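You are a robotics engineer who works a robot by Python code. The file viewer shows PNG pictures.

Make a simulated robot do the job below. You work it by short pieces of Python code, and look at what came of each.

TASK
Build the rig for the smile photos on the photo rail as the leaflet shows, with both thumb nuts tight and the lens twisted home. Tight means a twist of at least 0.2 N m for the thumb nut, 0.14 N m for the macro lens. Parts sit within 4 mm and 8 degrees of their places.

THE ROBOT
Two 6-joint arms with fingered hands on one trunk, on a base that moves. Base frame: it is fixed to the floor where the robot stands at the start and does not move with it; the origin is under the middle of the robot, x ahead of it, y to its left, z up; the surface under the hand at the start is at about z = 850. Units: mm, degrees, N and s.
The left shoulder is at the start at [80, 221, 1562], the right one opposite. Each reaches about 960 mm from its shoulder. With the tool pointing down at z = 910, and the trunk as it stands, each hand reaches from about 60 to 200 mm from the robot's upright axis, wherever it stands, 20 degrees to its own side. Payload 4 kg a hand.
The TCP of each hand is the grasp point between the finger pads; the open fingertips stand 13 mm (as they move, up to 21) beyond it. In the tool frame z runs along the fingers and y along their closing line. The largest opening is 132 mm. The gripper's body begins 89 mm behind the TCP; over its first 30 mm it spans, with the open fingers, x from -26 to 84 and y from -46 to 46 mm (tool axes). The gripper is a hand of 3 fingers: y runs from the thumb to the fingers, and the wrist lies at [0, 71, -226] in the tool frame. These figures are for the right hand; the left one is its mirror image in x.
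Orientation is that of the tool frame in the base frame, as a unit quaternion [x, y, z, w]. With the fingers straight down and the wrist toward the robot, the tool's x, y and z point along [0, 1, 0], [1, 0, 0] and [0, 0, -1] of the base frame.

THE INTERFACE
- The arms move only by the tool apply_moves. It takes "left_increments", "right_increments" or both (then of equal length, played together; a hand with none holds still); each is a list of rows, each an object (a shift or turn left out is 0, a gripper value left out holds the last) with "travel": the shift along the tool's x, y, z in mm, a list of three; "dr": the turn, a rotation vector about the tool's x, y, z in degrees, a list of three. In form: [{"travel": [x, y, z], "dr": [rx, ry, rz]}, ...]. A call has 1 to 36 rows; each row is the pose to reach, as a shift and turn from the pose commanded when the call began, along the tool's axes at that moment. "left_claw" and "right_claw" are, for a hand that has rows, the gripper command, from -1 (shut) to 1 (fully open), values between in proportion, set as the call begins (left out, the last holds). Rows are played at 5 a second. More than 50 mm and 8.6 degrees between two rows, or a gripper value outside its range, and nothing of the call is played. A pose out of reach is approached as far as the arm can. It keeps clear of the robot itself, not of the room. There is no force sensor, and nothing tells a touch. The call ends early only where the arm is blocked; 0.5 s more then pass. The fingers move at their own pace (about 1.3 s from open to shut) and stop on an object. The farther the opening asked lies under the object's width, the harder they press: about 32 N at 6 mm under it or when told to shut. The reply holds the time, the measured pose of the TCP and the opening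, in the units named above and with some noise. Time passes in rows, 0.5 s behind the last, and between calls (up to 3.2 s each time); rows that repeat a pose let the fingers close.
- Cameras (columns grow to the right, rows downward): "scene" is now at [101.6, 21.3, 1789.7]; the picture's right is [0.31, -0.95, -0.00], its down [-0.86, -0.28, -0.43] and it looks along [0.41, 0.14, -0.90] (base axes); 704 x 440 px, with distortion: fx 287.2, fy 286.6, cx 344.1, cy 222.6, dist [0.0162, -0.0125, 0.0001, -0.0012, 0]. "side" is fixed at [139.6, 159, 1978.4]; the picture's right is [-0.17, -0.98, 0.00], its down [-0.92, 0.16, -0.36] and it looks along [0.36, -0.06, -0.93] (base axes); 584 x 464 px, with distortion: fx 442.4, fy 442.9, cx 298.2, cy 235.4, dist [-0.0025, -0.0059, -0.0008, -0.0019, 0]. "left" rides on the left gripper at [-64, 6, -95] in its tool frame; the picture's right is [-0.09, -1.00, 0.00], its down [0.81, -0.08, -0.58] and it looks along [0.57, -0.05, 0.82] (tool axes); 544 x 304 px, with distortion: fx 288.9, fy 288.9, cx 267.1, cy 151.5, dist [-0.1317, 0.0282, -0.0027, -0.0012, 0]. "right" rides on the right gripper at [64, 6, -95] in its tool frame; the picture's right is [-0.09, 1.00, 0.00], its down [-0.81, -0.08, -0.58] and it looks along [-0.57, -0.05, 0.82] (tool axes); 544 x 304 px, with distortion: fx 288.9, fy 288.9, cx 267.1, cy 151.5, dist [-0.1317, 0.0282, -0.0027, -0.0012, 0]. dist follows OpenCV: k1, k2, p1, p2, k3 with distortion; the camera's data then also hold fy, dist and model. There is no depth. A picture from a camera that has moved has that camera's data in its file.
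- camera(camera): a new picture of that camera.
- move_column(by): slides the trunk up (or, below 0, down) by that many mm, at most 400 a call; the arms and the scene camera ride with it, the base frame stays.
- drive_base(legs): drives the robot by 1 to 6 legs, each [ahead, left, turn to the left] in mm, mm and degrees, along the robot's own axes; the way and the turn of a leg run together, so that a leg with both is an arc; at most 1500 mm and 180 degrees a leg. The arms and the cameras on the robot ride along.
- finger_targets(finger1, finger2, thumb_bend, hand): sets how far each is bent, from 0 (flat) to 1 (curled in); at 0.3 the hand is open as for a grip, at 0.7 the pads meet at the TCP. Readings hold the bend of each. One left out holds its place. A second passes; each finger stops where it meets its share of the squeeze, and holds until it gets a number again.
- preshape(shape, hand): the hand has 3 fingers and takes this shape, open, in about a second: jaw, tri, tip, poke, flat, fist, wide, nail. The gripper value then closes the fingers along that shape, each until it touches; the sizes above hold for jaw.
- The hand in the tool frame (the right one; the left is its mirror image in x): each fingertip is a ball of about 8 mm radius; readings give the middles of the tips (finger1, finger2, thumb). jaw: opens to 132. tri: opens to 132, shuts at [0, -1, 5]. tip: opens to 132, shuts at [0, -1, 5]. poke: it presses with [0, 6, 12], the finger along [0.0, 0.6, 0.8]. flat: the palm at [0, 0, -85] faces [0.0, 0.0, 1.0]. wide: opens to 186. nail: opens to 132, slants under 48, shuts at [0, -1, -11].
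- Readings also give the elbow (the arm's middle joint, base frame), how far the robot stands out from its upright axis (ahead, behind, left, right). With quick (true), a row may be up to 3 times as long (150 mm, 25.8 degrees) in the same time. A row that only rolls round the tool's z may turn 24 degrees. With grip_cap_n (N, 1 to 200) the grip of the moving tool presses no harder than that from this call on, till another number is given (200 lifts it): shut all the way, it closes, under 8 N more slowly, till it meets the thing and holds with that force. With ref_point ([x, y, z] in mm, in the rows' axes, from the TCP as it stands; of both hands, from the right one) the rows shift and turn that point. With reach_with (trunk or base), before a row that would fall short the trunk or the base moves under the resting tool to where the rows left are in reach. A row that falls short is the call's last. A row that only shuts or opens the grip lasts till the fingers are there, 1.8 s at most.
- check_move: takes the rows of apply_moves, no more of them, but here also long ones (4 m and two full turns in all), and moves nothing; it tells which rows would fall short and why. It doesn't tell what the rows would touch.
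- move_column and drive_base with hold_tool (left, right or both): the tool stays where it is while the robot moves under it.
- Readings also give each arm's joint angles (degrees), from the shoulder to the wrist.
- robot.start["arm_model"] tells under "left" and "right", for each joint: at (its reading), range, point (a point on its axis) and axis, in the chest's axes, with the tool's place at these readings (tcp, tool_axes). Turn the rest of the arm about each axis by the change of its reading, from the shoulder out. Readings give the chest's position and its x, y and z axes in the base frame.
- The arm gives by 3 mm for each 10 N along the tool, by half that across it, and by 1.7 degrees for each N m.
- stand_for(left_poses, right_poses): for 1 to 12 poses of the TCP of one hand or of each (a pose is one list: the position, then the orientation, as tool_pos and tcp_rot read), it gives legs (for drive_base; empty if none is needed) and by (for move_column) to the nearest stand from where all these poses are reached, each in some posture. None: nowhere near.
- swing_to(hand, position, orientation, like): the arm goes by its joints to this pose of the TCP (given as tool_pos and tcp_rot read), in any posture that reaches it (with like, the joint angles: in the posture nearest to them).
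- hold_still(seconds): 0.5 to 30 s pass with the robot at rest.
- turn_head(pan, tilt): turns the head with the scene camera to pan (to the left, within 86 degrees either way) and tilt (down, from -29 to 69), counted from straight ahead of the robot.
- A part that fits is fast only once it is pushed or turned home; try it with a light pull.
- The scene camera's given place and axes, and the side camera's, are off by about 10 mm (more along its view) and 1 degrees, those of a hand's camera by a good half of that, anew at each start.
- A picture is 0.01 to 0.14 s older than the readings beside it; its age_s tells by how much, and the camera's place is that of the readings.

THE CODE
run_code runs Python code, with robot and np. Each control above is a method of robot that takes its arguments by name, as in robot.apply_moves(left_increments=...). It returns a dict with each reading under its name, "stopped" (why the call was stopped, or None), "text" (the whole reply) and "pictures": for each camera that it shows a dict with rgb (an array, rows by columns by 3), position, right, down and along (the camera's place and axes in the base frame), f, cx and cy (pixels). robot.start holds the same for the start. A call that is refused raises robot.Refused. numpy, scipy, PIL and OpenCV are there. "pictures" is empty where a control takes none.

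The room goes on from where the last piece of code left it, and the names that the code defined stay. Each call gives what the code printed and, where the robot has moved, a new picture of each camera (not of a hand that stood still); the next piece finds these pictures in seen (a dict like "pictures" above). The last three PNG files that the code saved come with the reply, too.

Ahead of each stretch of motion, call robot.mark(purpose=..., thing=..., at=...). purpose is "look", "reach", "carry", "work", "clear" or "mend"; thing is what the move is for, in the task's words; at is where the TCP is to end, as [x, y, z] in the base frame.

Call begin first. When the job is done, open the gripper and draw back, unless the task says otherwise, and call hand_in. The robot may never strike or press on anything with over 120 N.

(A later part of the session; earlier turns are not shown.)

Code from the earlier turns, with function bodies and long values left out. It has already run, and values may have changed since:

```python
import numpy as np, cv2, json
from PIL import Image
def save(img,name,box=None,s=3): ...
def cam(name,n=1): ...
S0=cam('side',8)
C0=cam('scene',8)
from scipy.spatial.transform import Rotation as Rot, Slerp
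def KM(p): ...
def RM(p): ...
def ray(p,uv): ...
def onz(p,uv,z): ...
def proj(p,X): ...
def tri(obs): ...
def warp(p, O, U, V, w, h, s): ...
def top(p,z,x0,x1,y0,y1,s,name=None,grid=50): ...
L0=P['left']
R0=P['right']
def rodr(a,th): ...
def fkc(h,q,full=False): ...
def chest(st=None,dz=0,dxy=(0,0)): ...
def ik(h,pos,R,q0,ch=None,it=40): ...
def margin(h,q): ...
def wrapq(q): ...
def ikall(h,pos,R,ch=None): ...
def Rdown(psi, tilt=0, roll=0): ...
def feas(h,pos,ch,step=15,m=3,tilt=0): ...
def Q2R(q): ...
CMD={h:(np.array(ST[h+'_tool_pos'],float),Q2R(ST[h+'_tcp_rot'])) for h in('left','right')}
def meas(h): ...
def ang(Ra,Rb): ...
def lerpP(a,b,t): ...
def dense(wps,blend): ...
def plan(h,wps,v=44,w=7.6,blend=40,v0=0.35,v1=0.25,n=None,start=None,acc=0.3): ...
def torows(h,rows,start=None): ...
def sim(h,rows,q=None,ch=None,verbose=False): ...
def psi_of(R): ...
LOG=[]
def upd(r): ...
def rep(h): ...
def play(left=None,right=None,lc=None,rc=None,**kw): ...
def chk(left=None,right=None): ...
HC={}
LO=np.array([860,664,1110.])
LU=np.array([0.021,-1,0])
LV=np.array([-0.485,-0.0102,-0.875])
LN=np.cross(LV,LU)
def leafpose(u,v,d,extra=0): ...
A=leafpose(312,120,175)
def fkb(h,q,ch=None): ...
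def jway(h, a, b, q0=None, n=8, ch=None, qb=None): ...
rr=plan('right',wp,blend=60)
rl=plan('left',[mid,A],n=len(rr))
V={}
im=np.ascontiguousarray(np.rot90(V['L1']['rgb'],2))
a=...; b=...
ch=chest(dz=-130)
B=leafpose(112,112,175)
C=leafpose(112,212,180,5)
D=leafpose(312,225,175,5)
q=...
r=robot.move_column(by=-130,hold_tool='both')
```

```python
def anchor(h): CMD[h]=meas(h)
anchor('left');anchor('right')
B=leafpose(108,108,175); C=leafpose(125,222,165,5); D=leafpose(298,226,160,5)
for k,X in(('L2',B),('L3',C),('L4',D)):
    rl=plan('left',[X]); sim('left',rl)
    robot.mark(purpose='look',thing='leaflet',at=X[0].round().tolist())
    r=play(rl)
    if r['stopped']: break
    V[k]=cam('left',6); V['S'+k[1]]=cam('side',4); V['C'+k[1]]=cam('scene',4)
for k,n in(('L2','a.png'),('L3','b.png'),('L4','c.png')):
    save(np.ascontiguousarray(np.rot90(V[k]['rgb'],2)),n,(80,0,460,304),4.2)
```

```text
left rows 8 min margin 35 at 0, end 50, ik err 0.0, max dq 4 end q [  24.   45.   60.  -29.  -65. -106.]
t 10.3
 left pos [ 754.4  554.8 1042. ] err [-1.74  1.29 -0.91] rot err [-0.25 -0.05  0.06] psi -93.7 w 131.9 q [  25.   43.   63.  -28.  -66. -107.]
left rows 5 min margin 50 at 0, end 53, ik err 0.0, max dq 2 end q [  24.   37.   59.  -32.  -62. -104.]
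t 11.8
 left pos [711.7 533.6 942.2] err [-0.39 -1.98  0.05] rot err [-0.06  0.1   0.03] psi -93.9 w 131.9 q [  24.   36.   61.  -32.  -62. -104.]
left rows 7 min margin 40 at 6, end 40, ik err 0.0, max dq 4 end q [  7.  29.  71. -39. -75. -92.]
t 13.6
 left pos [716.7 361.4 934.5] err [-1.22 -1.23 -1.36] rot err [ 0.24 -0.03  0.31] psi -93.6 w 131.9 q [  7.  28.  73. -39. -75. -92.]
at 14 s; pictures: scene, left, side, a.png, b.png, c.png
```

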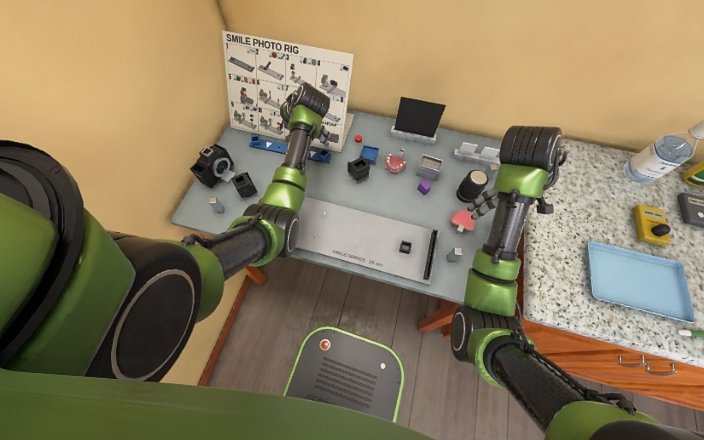

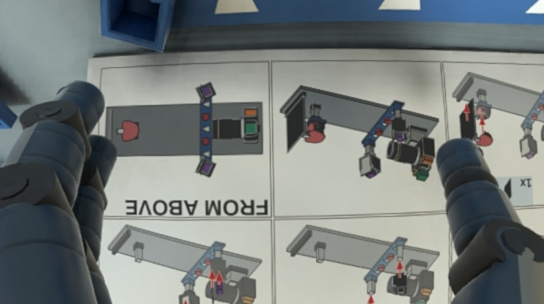

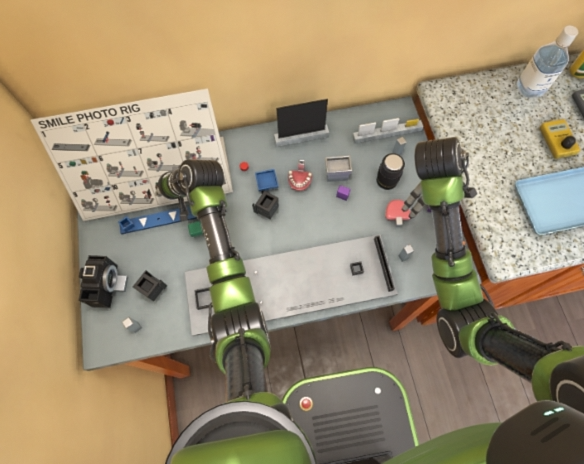

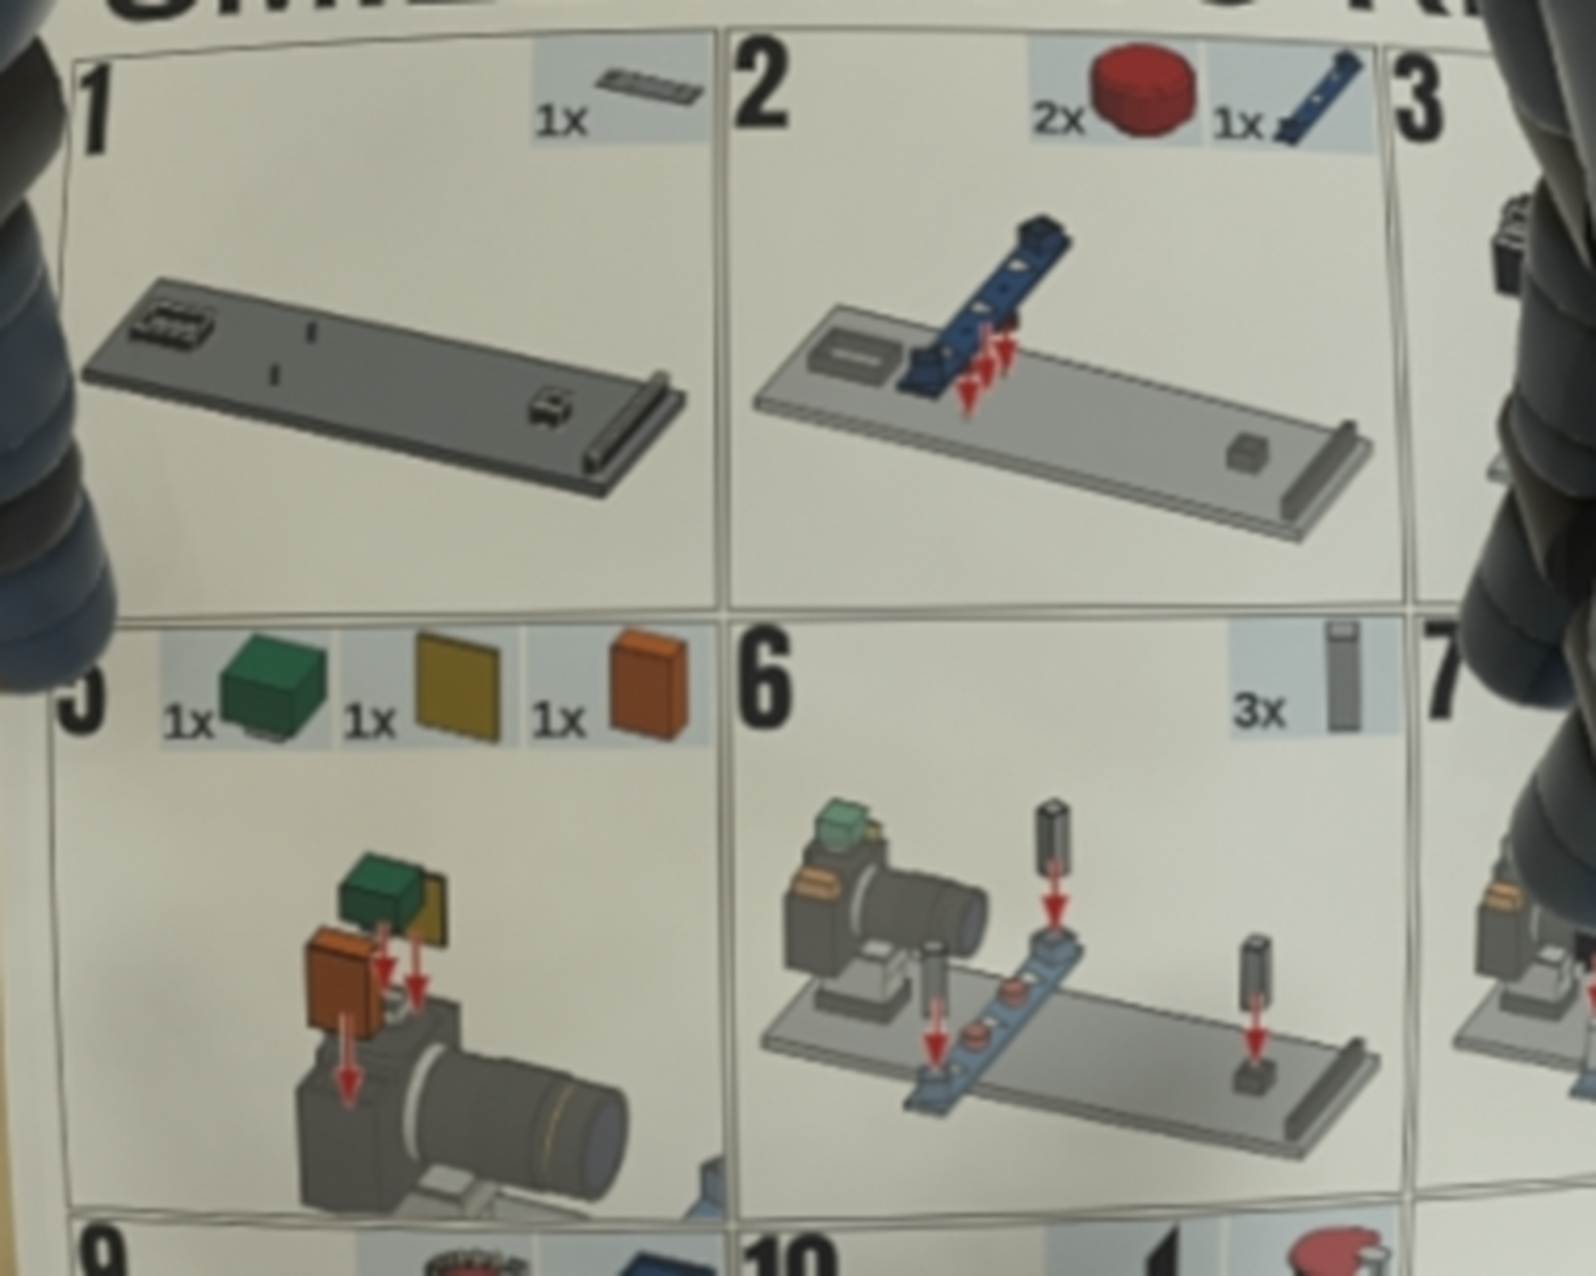

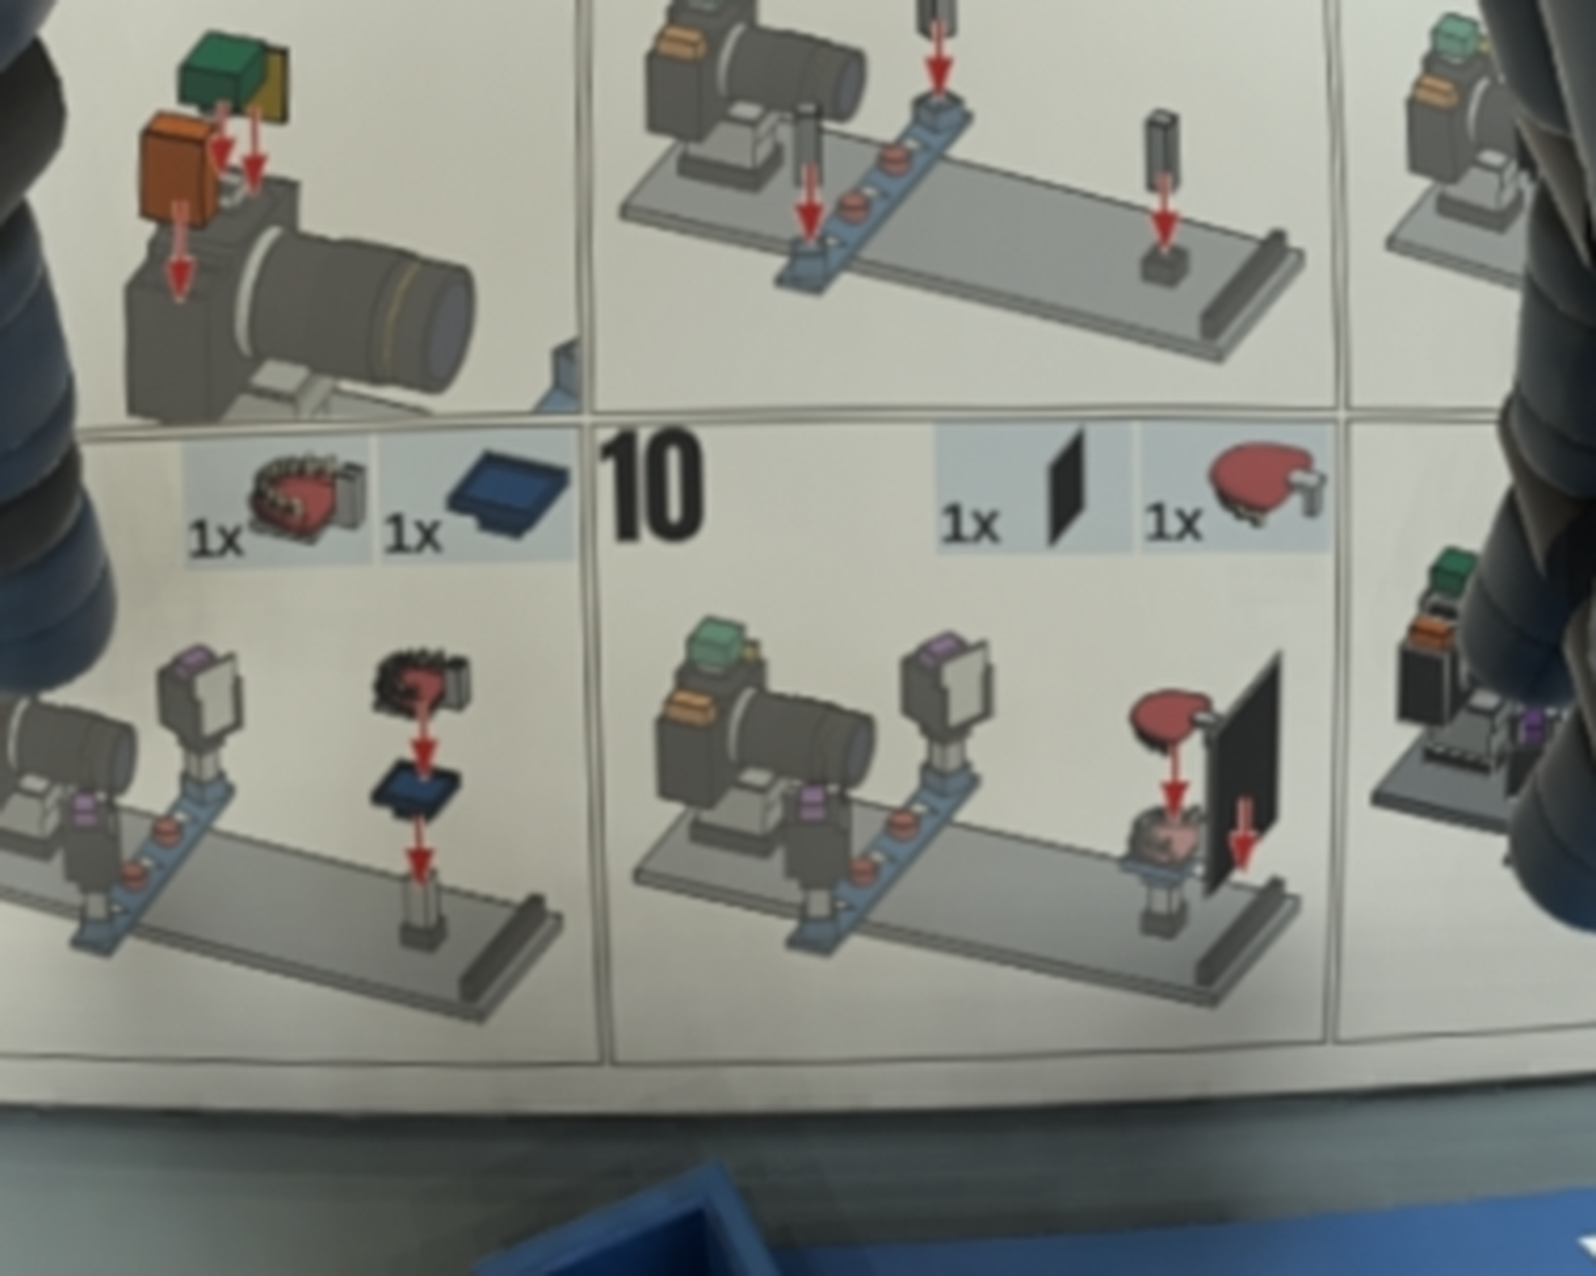

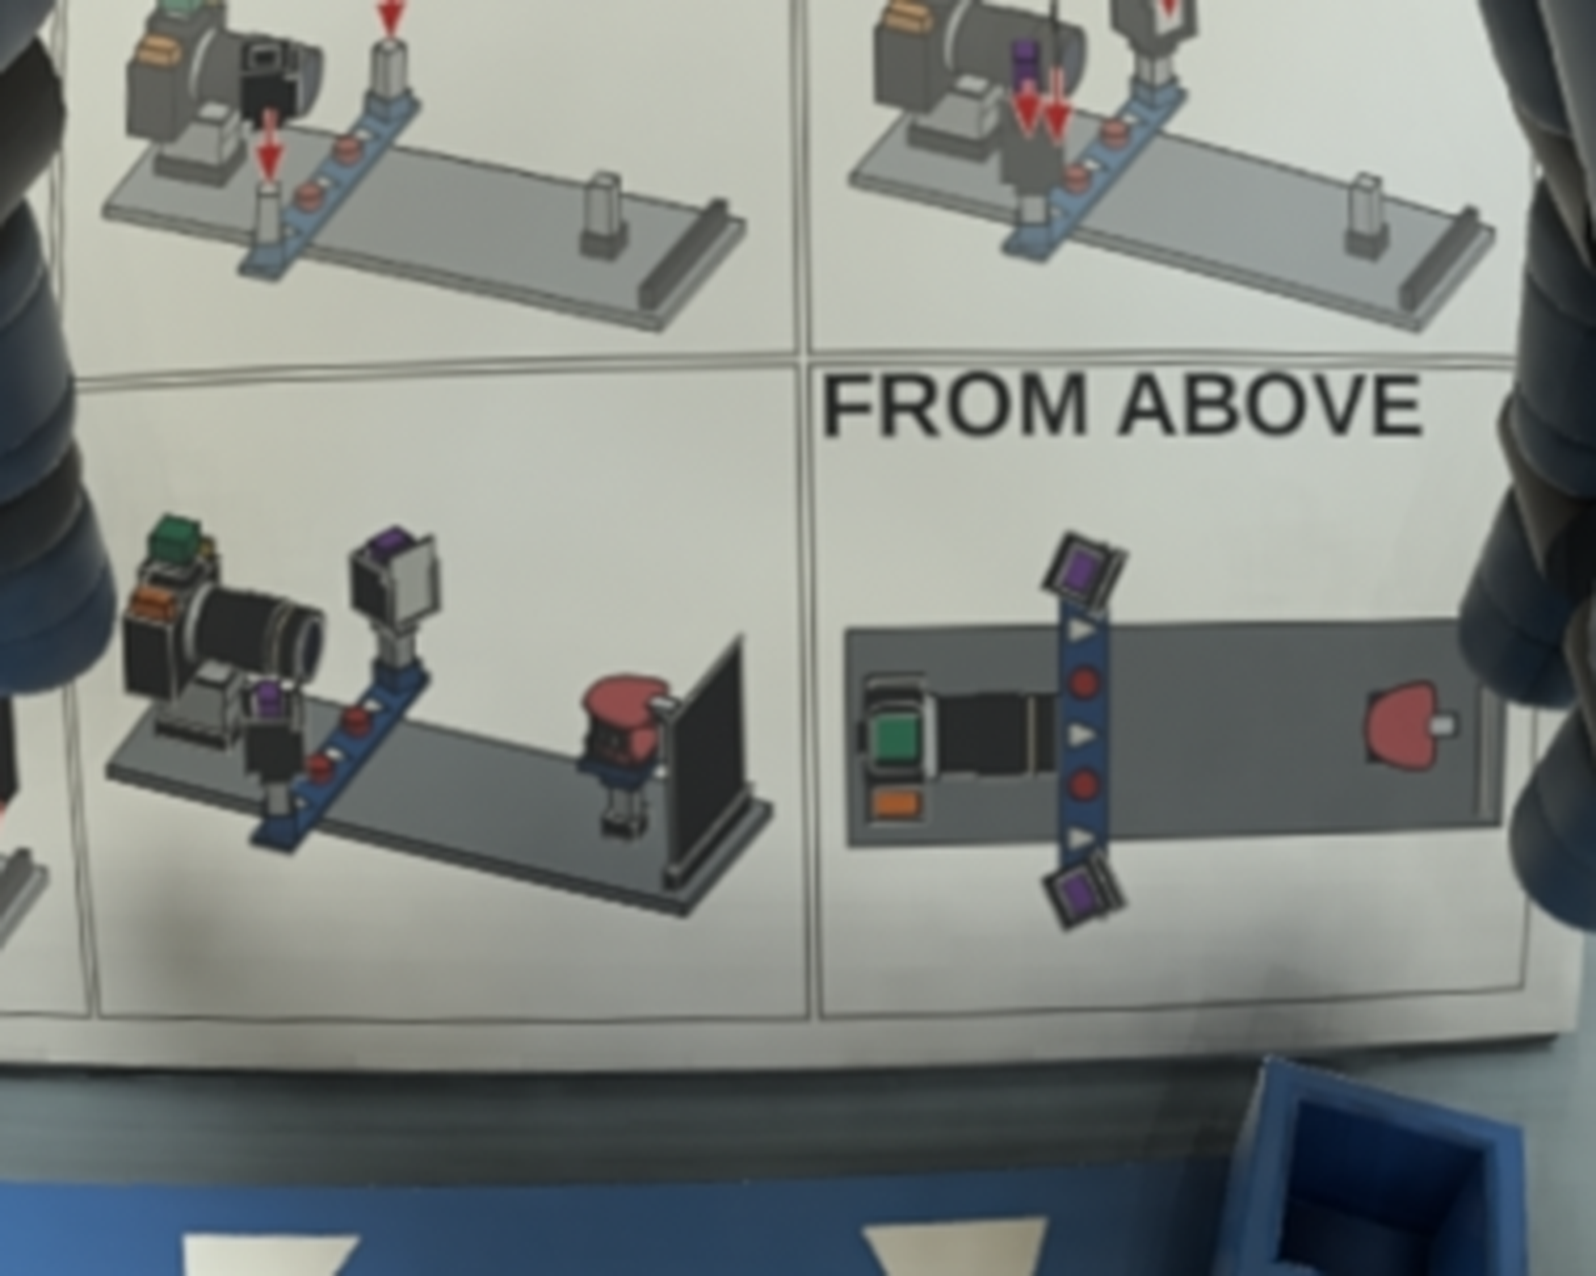

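```python
def orth(M):
    u,s,vt=np.linalg.svd(M); return u@vt
def nomcam(h):
    s=-1 if h=='left' else 1
    return np.array([64.*s,6,-95]),orth(np.array([[-0.0925,s*-0.8143,s*-0.5730],[s*0.9957,-0.0757,-0.0532],[0,-0.5755,0.8178]]))
for h in('left','right'): HC[h]=nomcam(h)
def toolof(p,h):
    R=RM(p)@HC[h][1].T; return p['position']-R@HC[h][0],R
for k,X,lg in(('L2',B,LOG[-3]),('L3',C,LOG[-2]),('L4',D,LOG[-1])):
    p,R=toolof(V[k],'left')
    q=np.array(lg['left_joint angles']); pf,Rf=fkb('left',q,chest(lg))
    print(k,'cam-cmd',p-X[0],np.degrees(Rot.from_matrix(R@X[1].T).as_rotvec()),'read-cmd',lg['left_tool_pos']-X[0],'fk-cmd',pf-X[0])
V['L0']=L0; V['R0']=R0; V['S0']=S0; V['C0']=C0
# dense matches on the leaflet
s=3.0
def lw(p): return warp(p,LO,LU/np.linalg.norm(LU),LV,420,300,s)
W={k:lw(V[k]) for k in('L0','L1','L2','L3','L4')}
Image.fromarray(np.vstack([np.hstack([W['L0'],W['L1']]),np.hstack([W['L4'],np.maximum(W['L2']//2+W['L3']//2,0)])])).resize((1680,1200)).save('a.png')
```

```text
L2 cam-cmd [-1.06  1.26 -1.46] [-0.05 -0.11  0.11] read-cmd [-1.74  1.29 -0.91] fk-cmd [-6.07  2.28  0.96]
L3 cam-cmd [-2.34  0.83 -0.38] [0.05 0.03 0.2 ] read-cmd [-0.39 -1.98  0.05] fk-cmd [-5.06  0.92  0.43]
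L4 cam-cmd [ 0.04  0.23 -0.39] [0.06 0.1  0.16] read-cmd [-1.22 -1.23 -1.36] fk-cmd [-4.35 -0.61  1.94]
at 14 s; pictures: a.png
```

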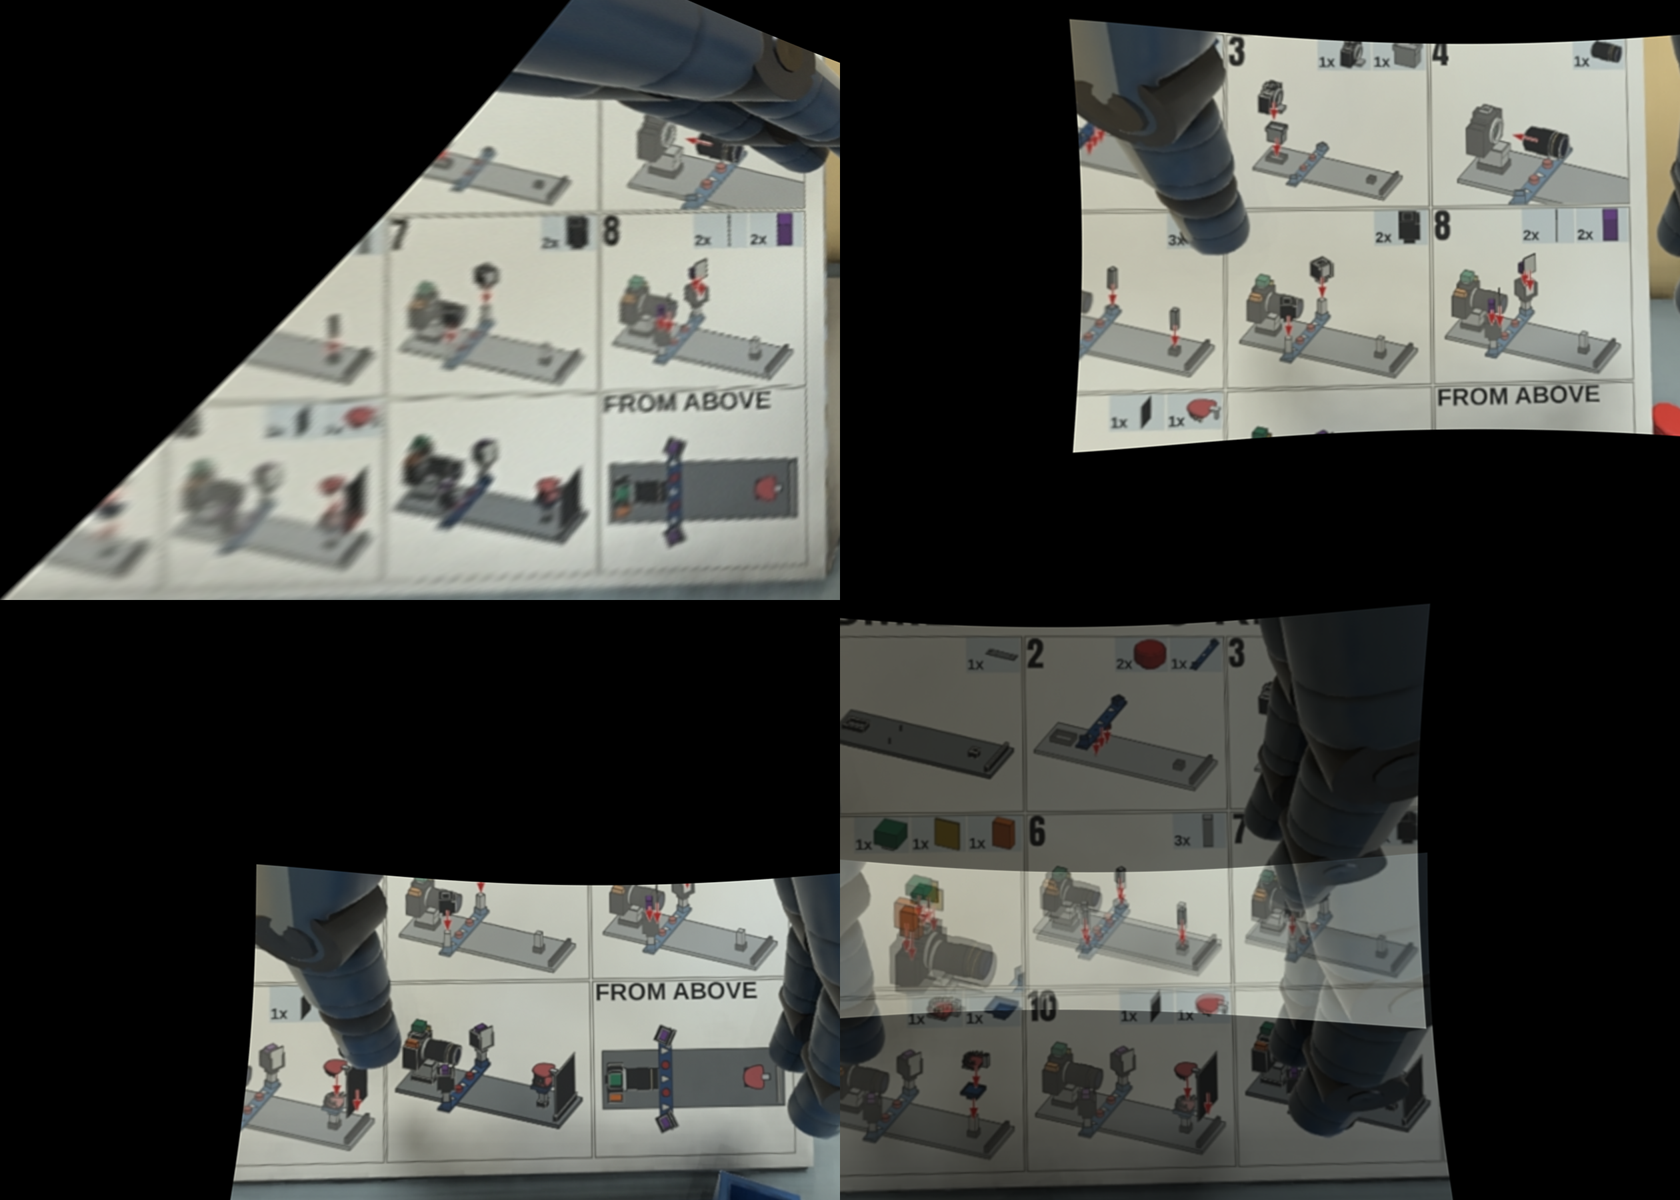

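```python
def toolcam(h,mount=None):
    t,R=mount or HC[h]; p=dict(V['L1']); p['position']=t; p['right'],p['down'],p['along']=R.T; return p
def crop(img,box,s):
    x0,y0,x1,y1=box
    M=np.array([[s,0,-x0*s],[0,s,-y0*s]],float)
    return cv2.warpAffine(img,M,(int((x1-x0)*s),int((y1-y0)*s)),flags=cv2.INTER_CUBIC)
def gam(img,g=0.6): return (255*(img/255.)**g).astype(np.uint8)
def show(img,box,s,name=None,g=1,pts=(),lines=(),circ=(),tick=10):
    im=crop(gam(img,g) if g!=1 else img,box,s); x0,y0,x1,y1=box
    f=lambda p:(int(round((p[0]-x0)*s*16)),int(round((p[1]-y0)*s*16)))
    for l in lines:
        col=l[2] if len(l)>2 else (0,255,0)
        if min(l[0][0],l[1][0])>-5000: cv2.line(im,f(l[0]),f(l[1]),col,1,cv2.LINE_AA,4)
    for p in pts:
        if p[0]>-5000: cv2.circle(im,f(p),40,(255,0,255),1,cv2.LINE_AA,4)
    for c in circ: cv2.circle(im,f(c[:2]),int(c[2]*s*16),(0,255,0),1,cv2.LINE_AA,4)
    if tick:
        for x in range(int(np.ceil(x0/tick))*tick,int(x1),tick):
            X=int(round((x-x0)*s)); cv2.line(im,(X,0),(X,6),(255,255,0),1)
            if x%(2*tick)==0 or s*tick>45: cv2.putText(im,str(x),(X-12,18),0,0.4,(255,255,0),1)
        for y in range(int(np.ceil(y0/tick))*tick,int(y1),tick):
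            Y=int(round((y-y0)*s)); cv2.line(im,(0,Y),(6,Y),(255,255,0),1)
            if y%(2*tick)==0 or s*tick>45: cv2.putText(im,str(y),(8,Y+4),0,0.4,(255,255,0),1)
    if name: Image.fromarray(im).save(name)
    return im
def mosaic(ims,name,cols=2):
    H=max(i.shape[0] for i in ims); Wd=max(i.shape[1] for i in ims); rows=int(np.ceil(len(ims)/cols))
    M=np.zeros((H*rows,Wd*cols,3),np.uint8)
    for k,i in enumerate(ims): M[k//cols*H:k//cols*H+i.shape[0],k%cols*Wd:k%cols*Wd+i.shape[1]]=i
    Image.fromarray(M).save(name)
TIP={'right':np.array([[12,74,4.7],[-12,74,4.7],[0,-74.6,3.7]]),'left':np.array([[-12,74,4.7],[12,74,4.7],[0,-74.6,3.7]])}
ims=[]
for h,k in(('left','L1'),('right','R1')):
    p=toolcam(h); uv=proj(p,TIP[h]); d=np.linalg.norm(TIP[h]-p['position'],axis=1); print(h,uv,8/d*289)
    cs=[(u,v,8/dd*289) for (u,v),dd in zip(uv,d)]
    ims+=[show(V[k]['rgb'],(30,60,150,200),5,g=0.7,circ=cs),show(V[k]['rgb'],(400,60,520,200),5,g=0.7,circ=cs)]
mosaic(ims,'a.png')
```

```text
left [[ 83.12  99.97]
 [ 97.09 149.76]
 [435.21 154.41]] [17.59 16.21 16.21]
right [[450.11 100.15]
 [436.32 149.77]
 [ 98.21 154.42]] [17.59 16.21 16.21]
at 14 s; pictures: a.png
```

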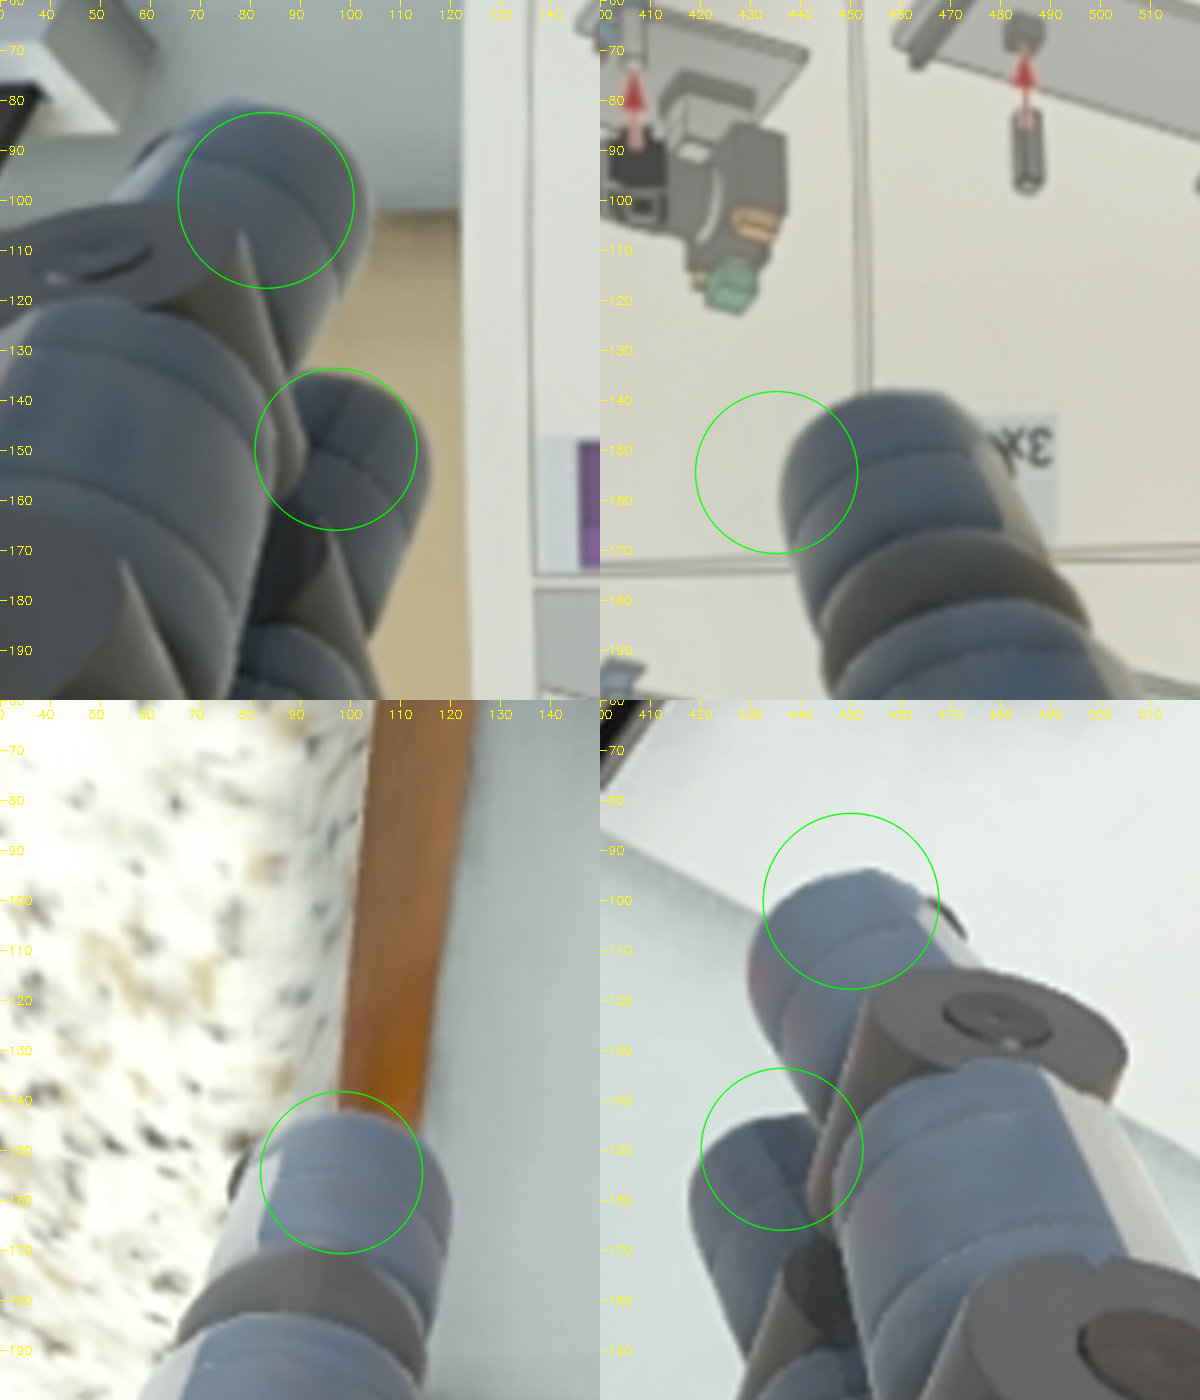

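```python
CAMOF={'L':'left','R':'right','S':'side','C':'scene'}
MNT={c:np.zeros(6) for c in CAMOF.values()}   # correction in the camera's own axes: shift mm, turn deg
DV={}
def adj(p,d):
    R=RM(p); q=dict(p); q['position']=np.array(p['position'],float)+R@d[:3]
    q['right'],q['down'],q['along']=(R@Rot.from_rotvec(np.radians(d[3:])).as_matrix()).T
    return q
def G(k,dv=True): return adj(V[k],MNT[CAMOF[k[0]]]+(DV.get(k,0) if dv else 0))
fmask=np.full((304,544),255,np.uint8)
cv2.fillPoly(fmask,[np.array([[0,90],[70,72],[110,85],[124,150],[104,230],[125,304],[0,304]]),np.array([[428,130],[490,130],[544,190],[544,304],[440,304]])],0)
fmask[:4]=0;fmask[-4:]=0;fmask[:,:4]=0;fmask[:,-4:]=0
LUn=LU/np.linalg.norm(LU)
def lmask(p):
    q=dict(p); q['rgb']=fmask; return cv2.erode((lw(q)>250).astype(np.uint8),np.ones((3,3)))
def submax(res):
    _,mx,_,(x,y)=cv2.minMaxLoc(res)
    if 0<x<res.shape[1]-1 and 0<y<res.shape[0]-1:
        dx=(res[y,x-1]-res[y,x+1])/2/(res[y,x-1]-2*res[y,x]+res[y,x+1]); dy=(res[y-1,x]-res[y+1,x])/2/(res[y-1,x]-2*res[y,x]+res[y+1,x])
        return mx,x+dx,y+dy
    return 0,x,y
def leafmatch(keys,srch=30):
    Wg={k:cv2.GaussianBlur(cv2.cvtColor(lw(G(k)),cv2.COLOR_RGB2GRAY).astype(np.float32),(0,0),1.5) for k in keys}; Mk={k:lmask(G(k)) for k in keys}
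    out={}; r=22; taken=[]
    for k in keys:
        if k=='L0': continue
        m=cv2.erode(Mk[k],np.ones((2*r+1,2*r+1))); m[:45]=0; m[-40:]=0; m[:,:40]=0; m[:,-50:]=0
        for (x,y) in cv2.goodFeaturesToTrack(Wg[k],90,0.02,36,mask=m,blockSize=11).reshape(-1,2).astype(int):
            if any(abs(x-a)+abs(y-b)<30 for a,b in taken): continue
            T=Wg[k][y-r:y+r+1,x-r:x+r+1]; o={k:proj(G(k),LO+LUn*x/3+LV*y/3)}
            for j in keys:
                if j==k or min(x,y)<r+srch or not Mk[j][y-r:y+r,x-r:x+r].all(): continue
                Sx=Wg[j][y-r-srch:y+r+srch+1,x-r-srch:x+r+srch+1]
                if min(Sx.shape)<2*r+5: continue
                mx,a,b=submax(cv2.matchTemplate(Sx,T,cv2.TM_CCOEFF_NORMED))
                if mx>0.88: o[j]=proj(G(j),LO+LUn*(x+a-srch)/3+LV*(y+b-srch)/3)
            if len(o)>1: out['lf%d_%d'%(x,y)]=o; taken.append((x,y))
    return out
OBS=leafmatch(['L1','L2','L3','L4','L0'])
from collections import Counter
print(len(OBS),Counter(tuple(sorted(o)) for o in OBS.values()))
from scipy.sparse import lil_matrix
ZP={}   # z priors: name -> (z, sigma)
PT={}
def BA(OBS,extra=None,sv=(0.7,0.1),verbose=True,fixm=()):
    views=sorted({k for o in OBS.values() for k in o}); names=list(OBS); cams=list(MNT)
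    hv=[k for k in views if k[0] in'LRC']
    nm=24; nv=6*len(hv)
    X0=np.array([PT[n] if n in PT else (tri([(G(k),uv) for k,uv in OBS[n].items()])[0]) for n in names])
    x=np.r_[np.concatenate([MNT[c] for c in cams]),np.concatenate([DV.get(k,np.zeros(6)) for k in hv]),X0.ravel()]
    byv={k:(np.array([i for i,n in enumerate(names) if k in OBS[n]]),np.array([OBS[n][k] for n in names if k in OBS[n]],float)) for k in views}
    wt={k:np.array([1/0.3 if names[i].startswith('lf') else 1/0.5 for i in byv[k][0]]) for k in views}
    zi=[i for i,n in enumerate(names) if n in ZP]
    def parts(x):
        M=dict(zip(cams,x[:24].reshape(4,6))); Dv=dict(zip(hv,x[24:24+nv].reshape(-1,6))); X=x[24+nv:].reshape(-1,3); return M,Dv,X
    def res(x):
        M,Dv,X=parts(x); r=[]
        for k in views:
            idx,uv=byv[k]; r.append(((proj(adj(V[k],M[CAMOF[k[0]]]+Dv.get(k,0)),X[idx])-uv)*wt[k][:,None]).ravel())
        r=np.concatenate(r); r=np.sign(r)*np.sqrt(2*4*(np.sqrt(1+r*r/4)-1))
        pr=[M[c]/(np.array([4,4,7,.5,.5,.5]) if c in('left','right') else np.array([8,8,14,1,1,1.])) for c in cams]
        pr+=[Dv[k]/np.array([sv[0]]*3+[sv[1]]*3) for k in hv]
        pr+=[np.array([(X[i,2]-ZP[names[i]][0])/ZP[names[i]][1] for i in zi])]
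        return np.r_[r,np.concatenate(pr),extra(M,dict(zip(names,X))) if extra else []]
    # Gauss-Newton with grouped numeric derivatives
    N=len(x); npts=len(names)
    own=np.concatenate([np.repeat(byv[k][0],2) for k in views]); nob=len(own)
    for it in range(12):
        r0=res(x); J=np.zeros((len(r0),N))
        for j in range(24+nv):
            d=x.copy(); d[j]+=1e-4; J[:,j]=(res(d)-r0)/1e-4
        for a in range(3):
            d=x.copy(); d[24+nv+a::3]+=1e-4; dr=(res(d)-r0)/1e-4
            J[np.arange(nob),24+nv+3*own+a]=dr[:nob]
            for m,i in enumerate(zi): J[nob+24+nv+m,24+nv+3*i+a]=dr[nob+24+nv+m]
        H=J.T@J+1e-6*np.eye(N); dx=-np.linalg.solve(H,J.T@r0); x=x+dx
        if np.abs(dx).max()<2e-2: break
    M,Dv,X=parts(x); cov=np.linalg.inv(H); sd=np.sqrt(np.diag(cov))
    for i,c in enumerate(cams):
        MNT[c]=M[c].copy()
        if verbose: print(c,M[c],'+-',sd[6*i:6*i+6])
    for k in hv: DV[k]=Dv[k].copy()
    PT.update(zip(names,X))
    if verbose:
        for k in views:
            idx,uv=byv[k]; e=np.linalg.norm(proj(G(k),X[idx])-uv,axis=1); print(' ',k,len(idx),'rms %.2f max %.1f'%(np.sqrt((e**2).mean()),e.max()),names[idx[e.argmax()]],DV.get(k,''))
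    return cov[:24,:24]
BA(OBS); OBS=leafmatch(['L1','L2','L3','L4','L0'],12); cov=BA(OBS)
```

```text
115 Counter({('L0', 'L1'): 27, ('L0', 'L4'): 20, ('L0', 'L1', 'L4'): 18, ('L2', 'L3'): 13, ('L0', 'L3'): 9, ('L0', 'L1', 'L3'): 6, ('L0', 'L1', 'L2', 'L4'): 6, ('L0', 'L1', 'L2', 'L3'): 5, ('L1', 'L2', 'L3'): 5, ('L0', 'L3', 'L4'): 4, ('L1', 'L2'): 1, ('L3', 'L4'): 1})
left [-5.33  0.5   2.11 -0.09  0.09  0.04] +- [0.9  2.62 4.01 0.1  0.13 0.17]
right [0. 0. 0. 0. 0. 0.] +- [4.  4.  7.  0.5 0.5 0.5]
side [0. 0. 0. 0. 0. 0.] +- [ 8.  8. 14.  1.  1.  1.]
scene [0. 0. 0. 0. 0. 0.] +- [ 8.  8. 14.  1.  1.  1.]
  L0 95 rms 0.10 max 0.4 lf570_577 [-0.11 -0.01  0.09 -0.01  0.03 -0.01]
  L1 68 rms 0.07 max 0.2 lf395_522 [ 0.69  0.24  0.32 -0.02 -0.02  0.01]
  L2 30 rms 0.08 max 0.2 lf524_562 [ 0.14  0.4  -1.21  0.01 -0.03 -0.07]
  L3 43 rms 0.09 max 0.3 lf395_522 [-0.5   0.33  1.13 -0.02 -0.02  0.02]
  L4 49 rms 0.06 max 0.1 lf832_564 [-0.38 -0.94 -0.31  0.03  0.04  0.05]
left [-5.3   0.55  2.23 -0.07  0.08  0.04] +- [0.91 2.62 4.03 0.12 0.14 0.17]
right [0. 0. 0. 0. 0. 0.] +- [4.  4.  7.  0.5 0.5 0.5]
side [0. 0. 0. 0. 0. 0.] +- [ 8.  8. 14.  1.  1.  1.]
scene [0. 0. 0. 0. 0. 0.] +- [ 8.  8. 14.  1.  1.  1.]
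  L0 78 rms 0.09 max 0.4 lf588_570 [-0.11 -0.    0.08 -0.    0.03  0.  ]
  L1 66 rms 0.06 max 0.1 lf1147_551 [ 0.68  0.2   0.38 -0.02 -0.02  0.01]
  L2 31 rms 0.06 max 0.2 lf543_556 [ 0.13  0.41 -1.22  0.01 -0.02 -0.08]
  L3 33 rms 0.06 max 0.2 lf543_556 [-0.48  0.35  1.07 -0.01 -0.01  0.03]
  L4 46 rms 0.06 max 0.2 lf846_557 [-0.39 -0.94 -0.28  0.03  0.03  0.04]
at 14 s; pictures: none, as the robot has not moved
```

```python
mosaic([show(V['L0']['rgb'],(335,105,435,215),7,g=0.7),show(V['L0']['rgb'],(300,194,400,304),7,g=0.7)],'a.png')
mosaic([show(V['L4']['rgb'],(80,0,280,80),8,g=0.6),show(V['L4']['rgb'],(344,0,544,80),8,g=0.6)],'b.png',1)
mosaic([show(V['S4']['rgb'],(70,190,290,400),4),show(V['C4']['rgb'],(160,100,380,310),4)],'c.png')
```

```text
at 14 s; pictures: a.png, b.png, c.png
```

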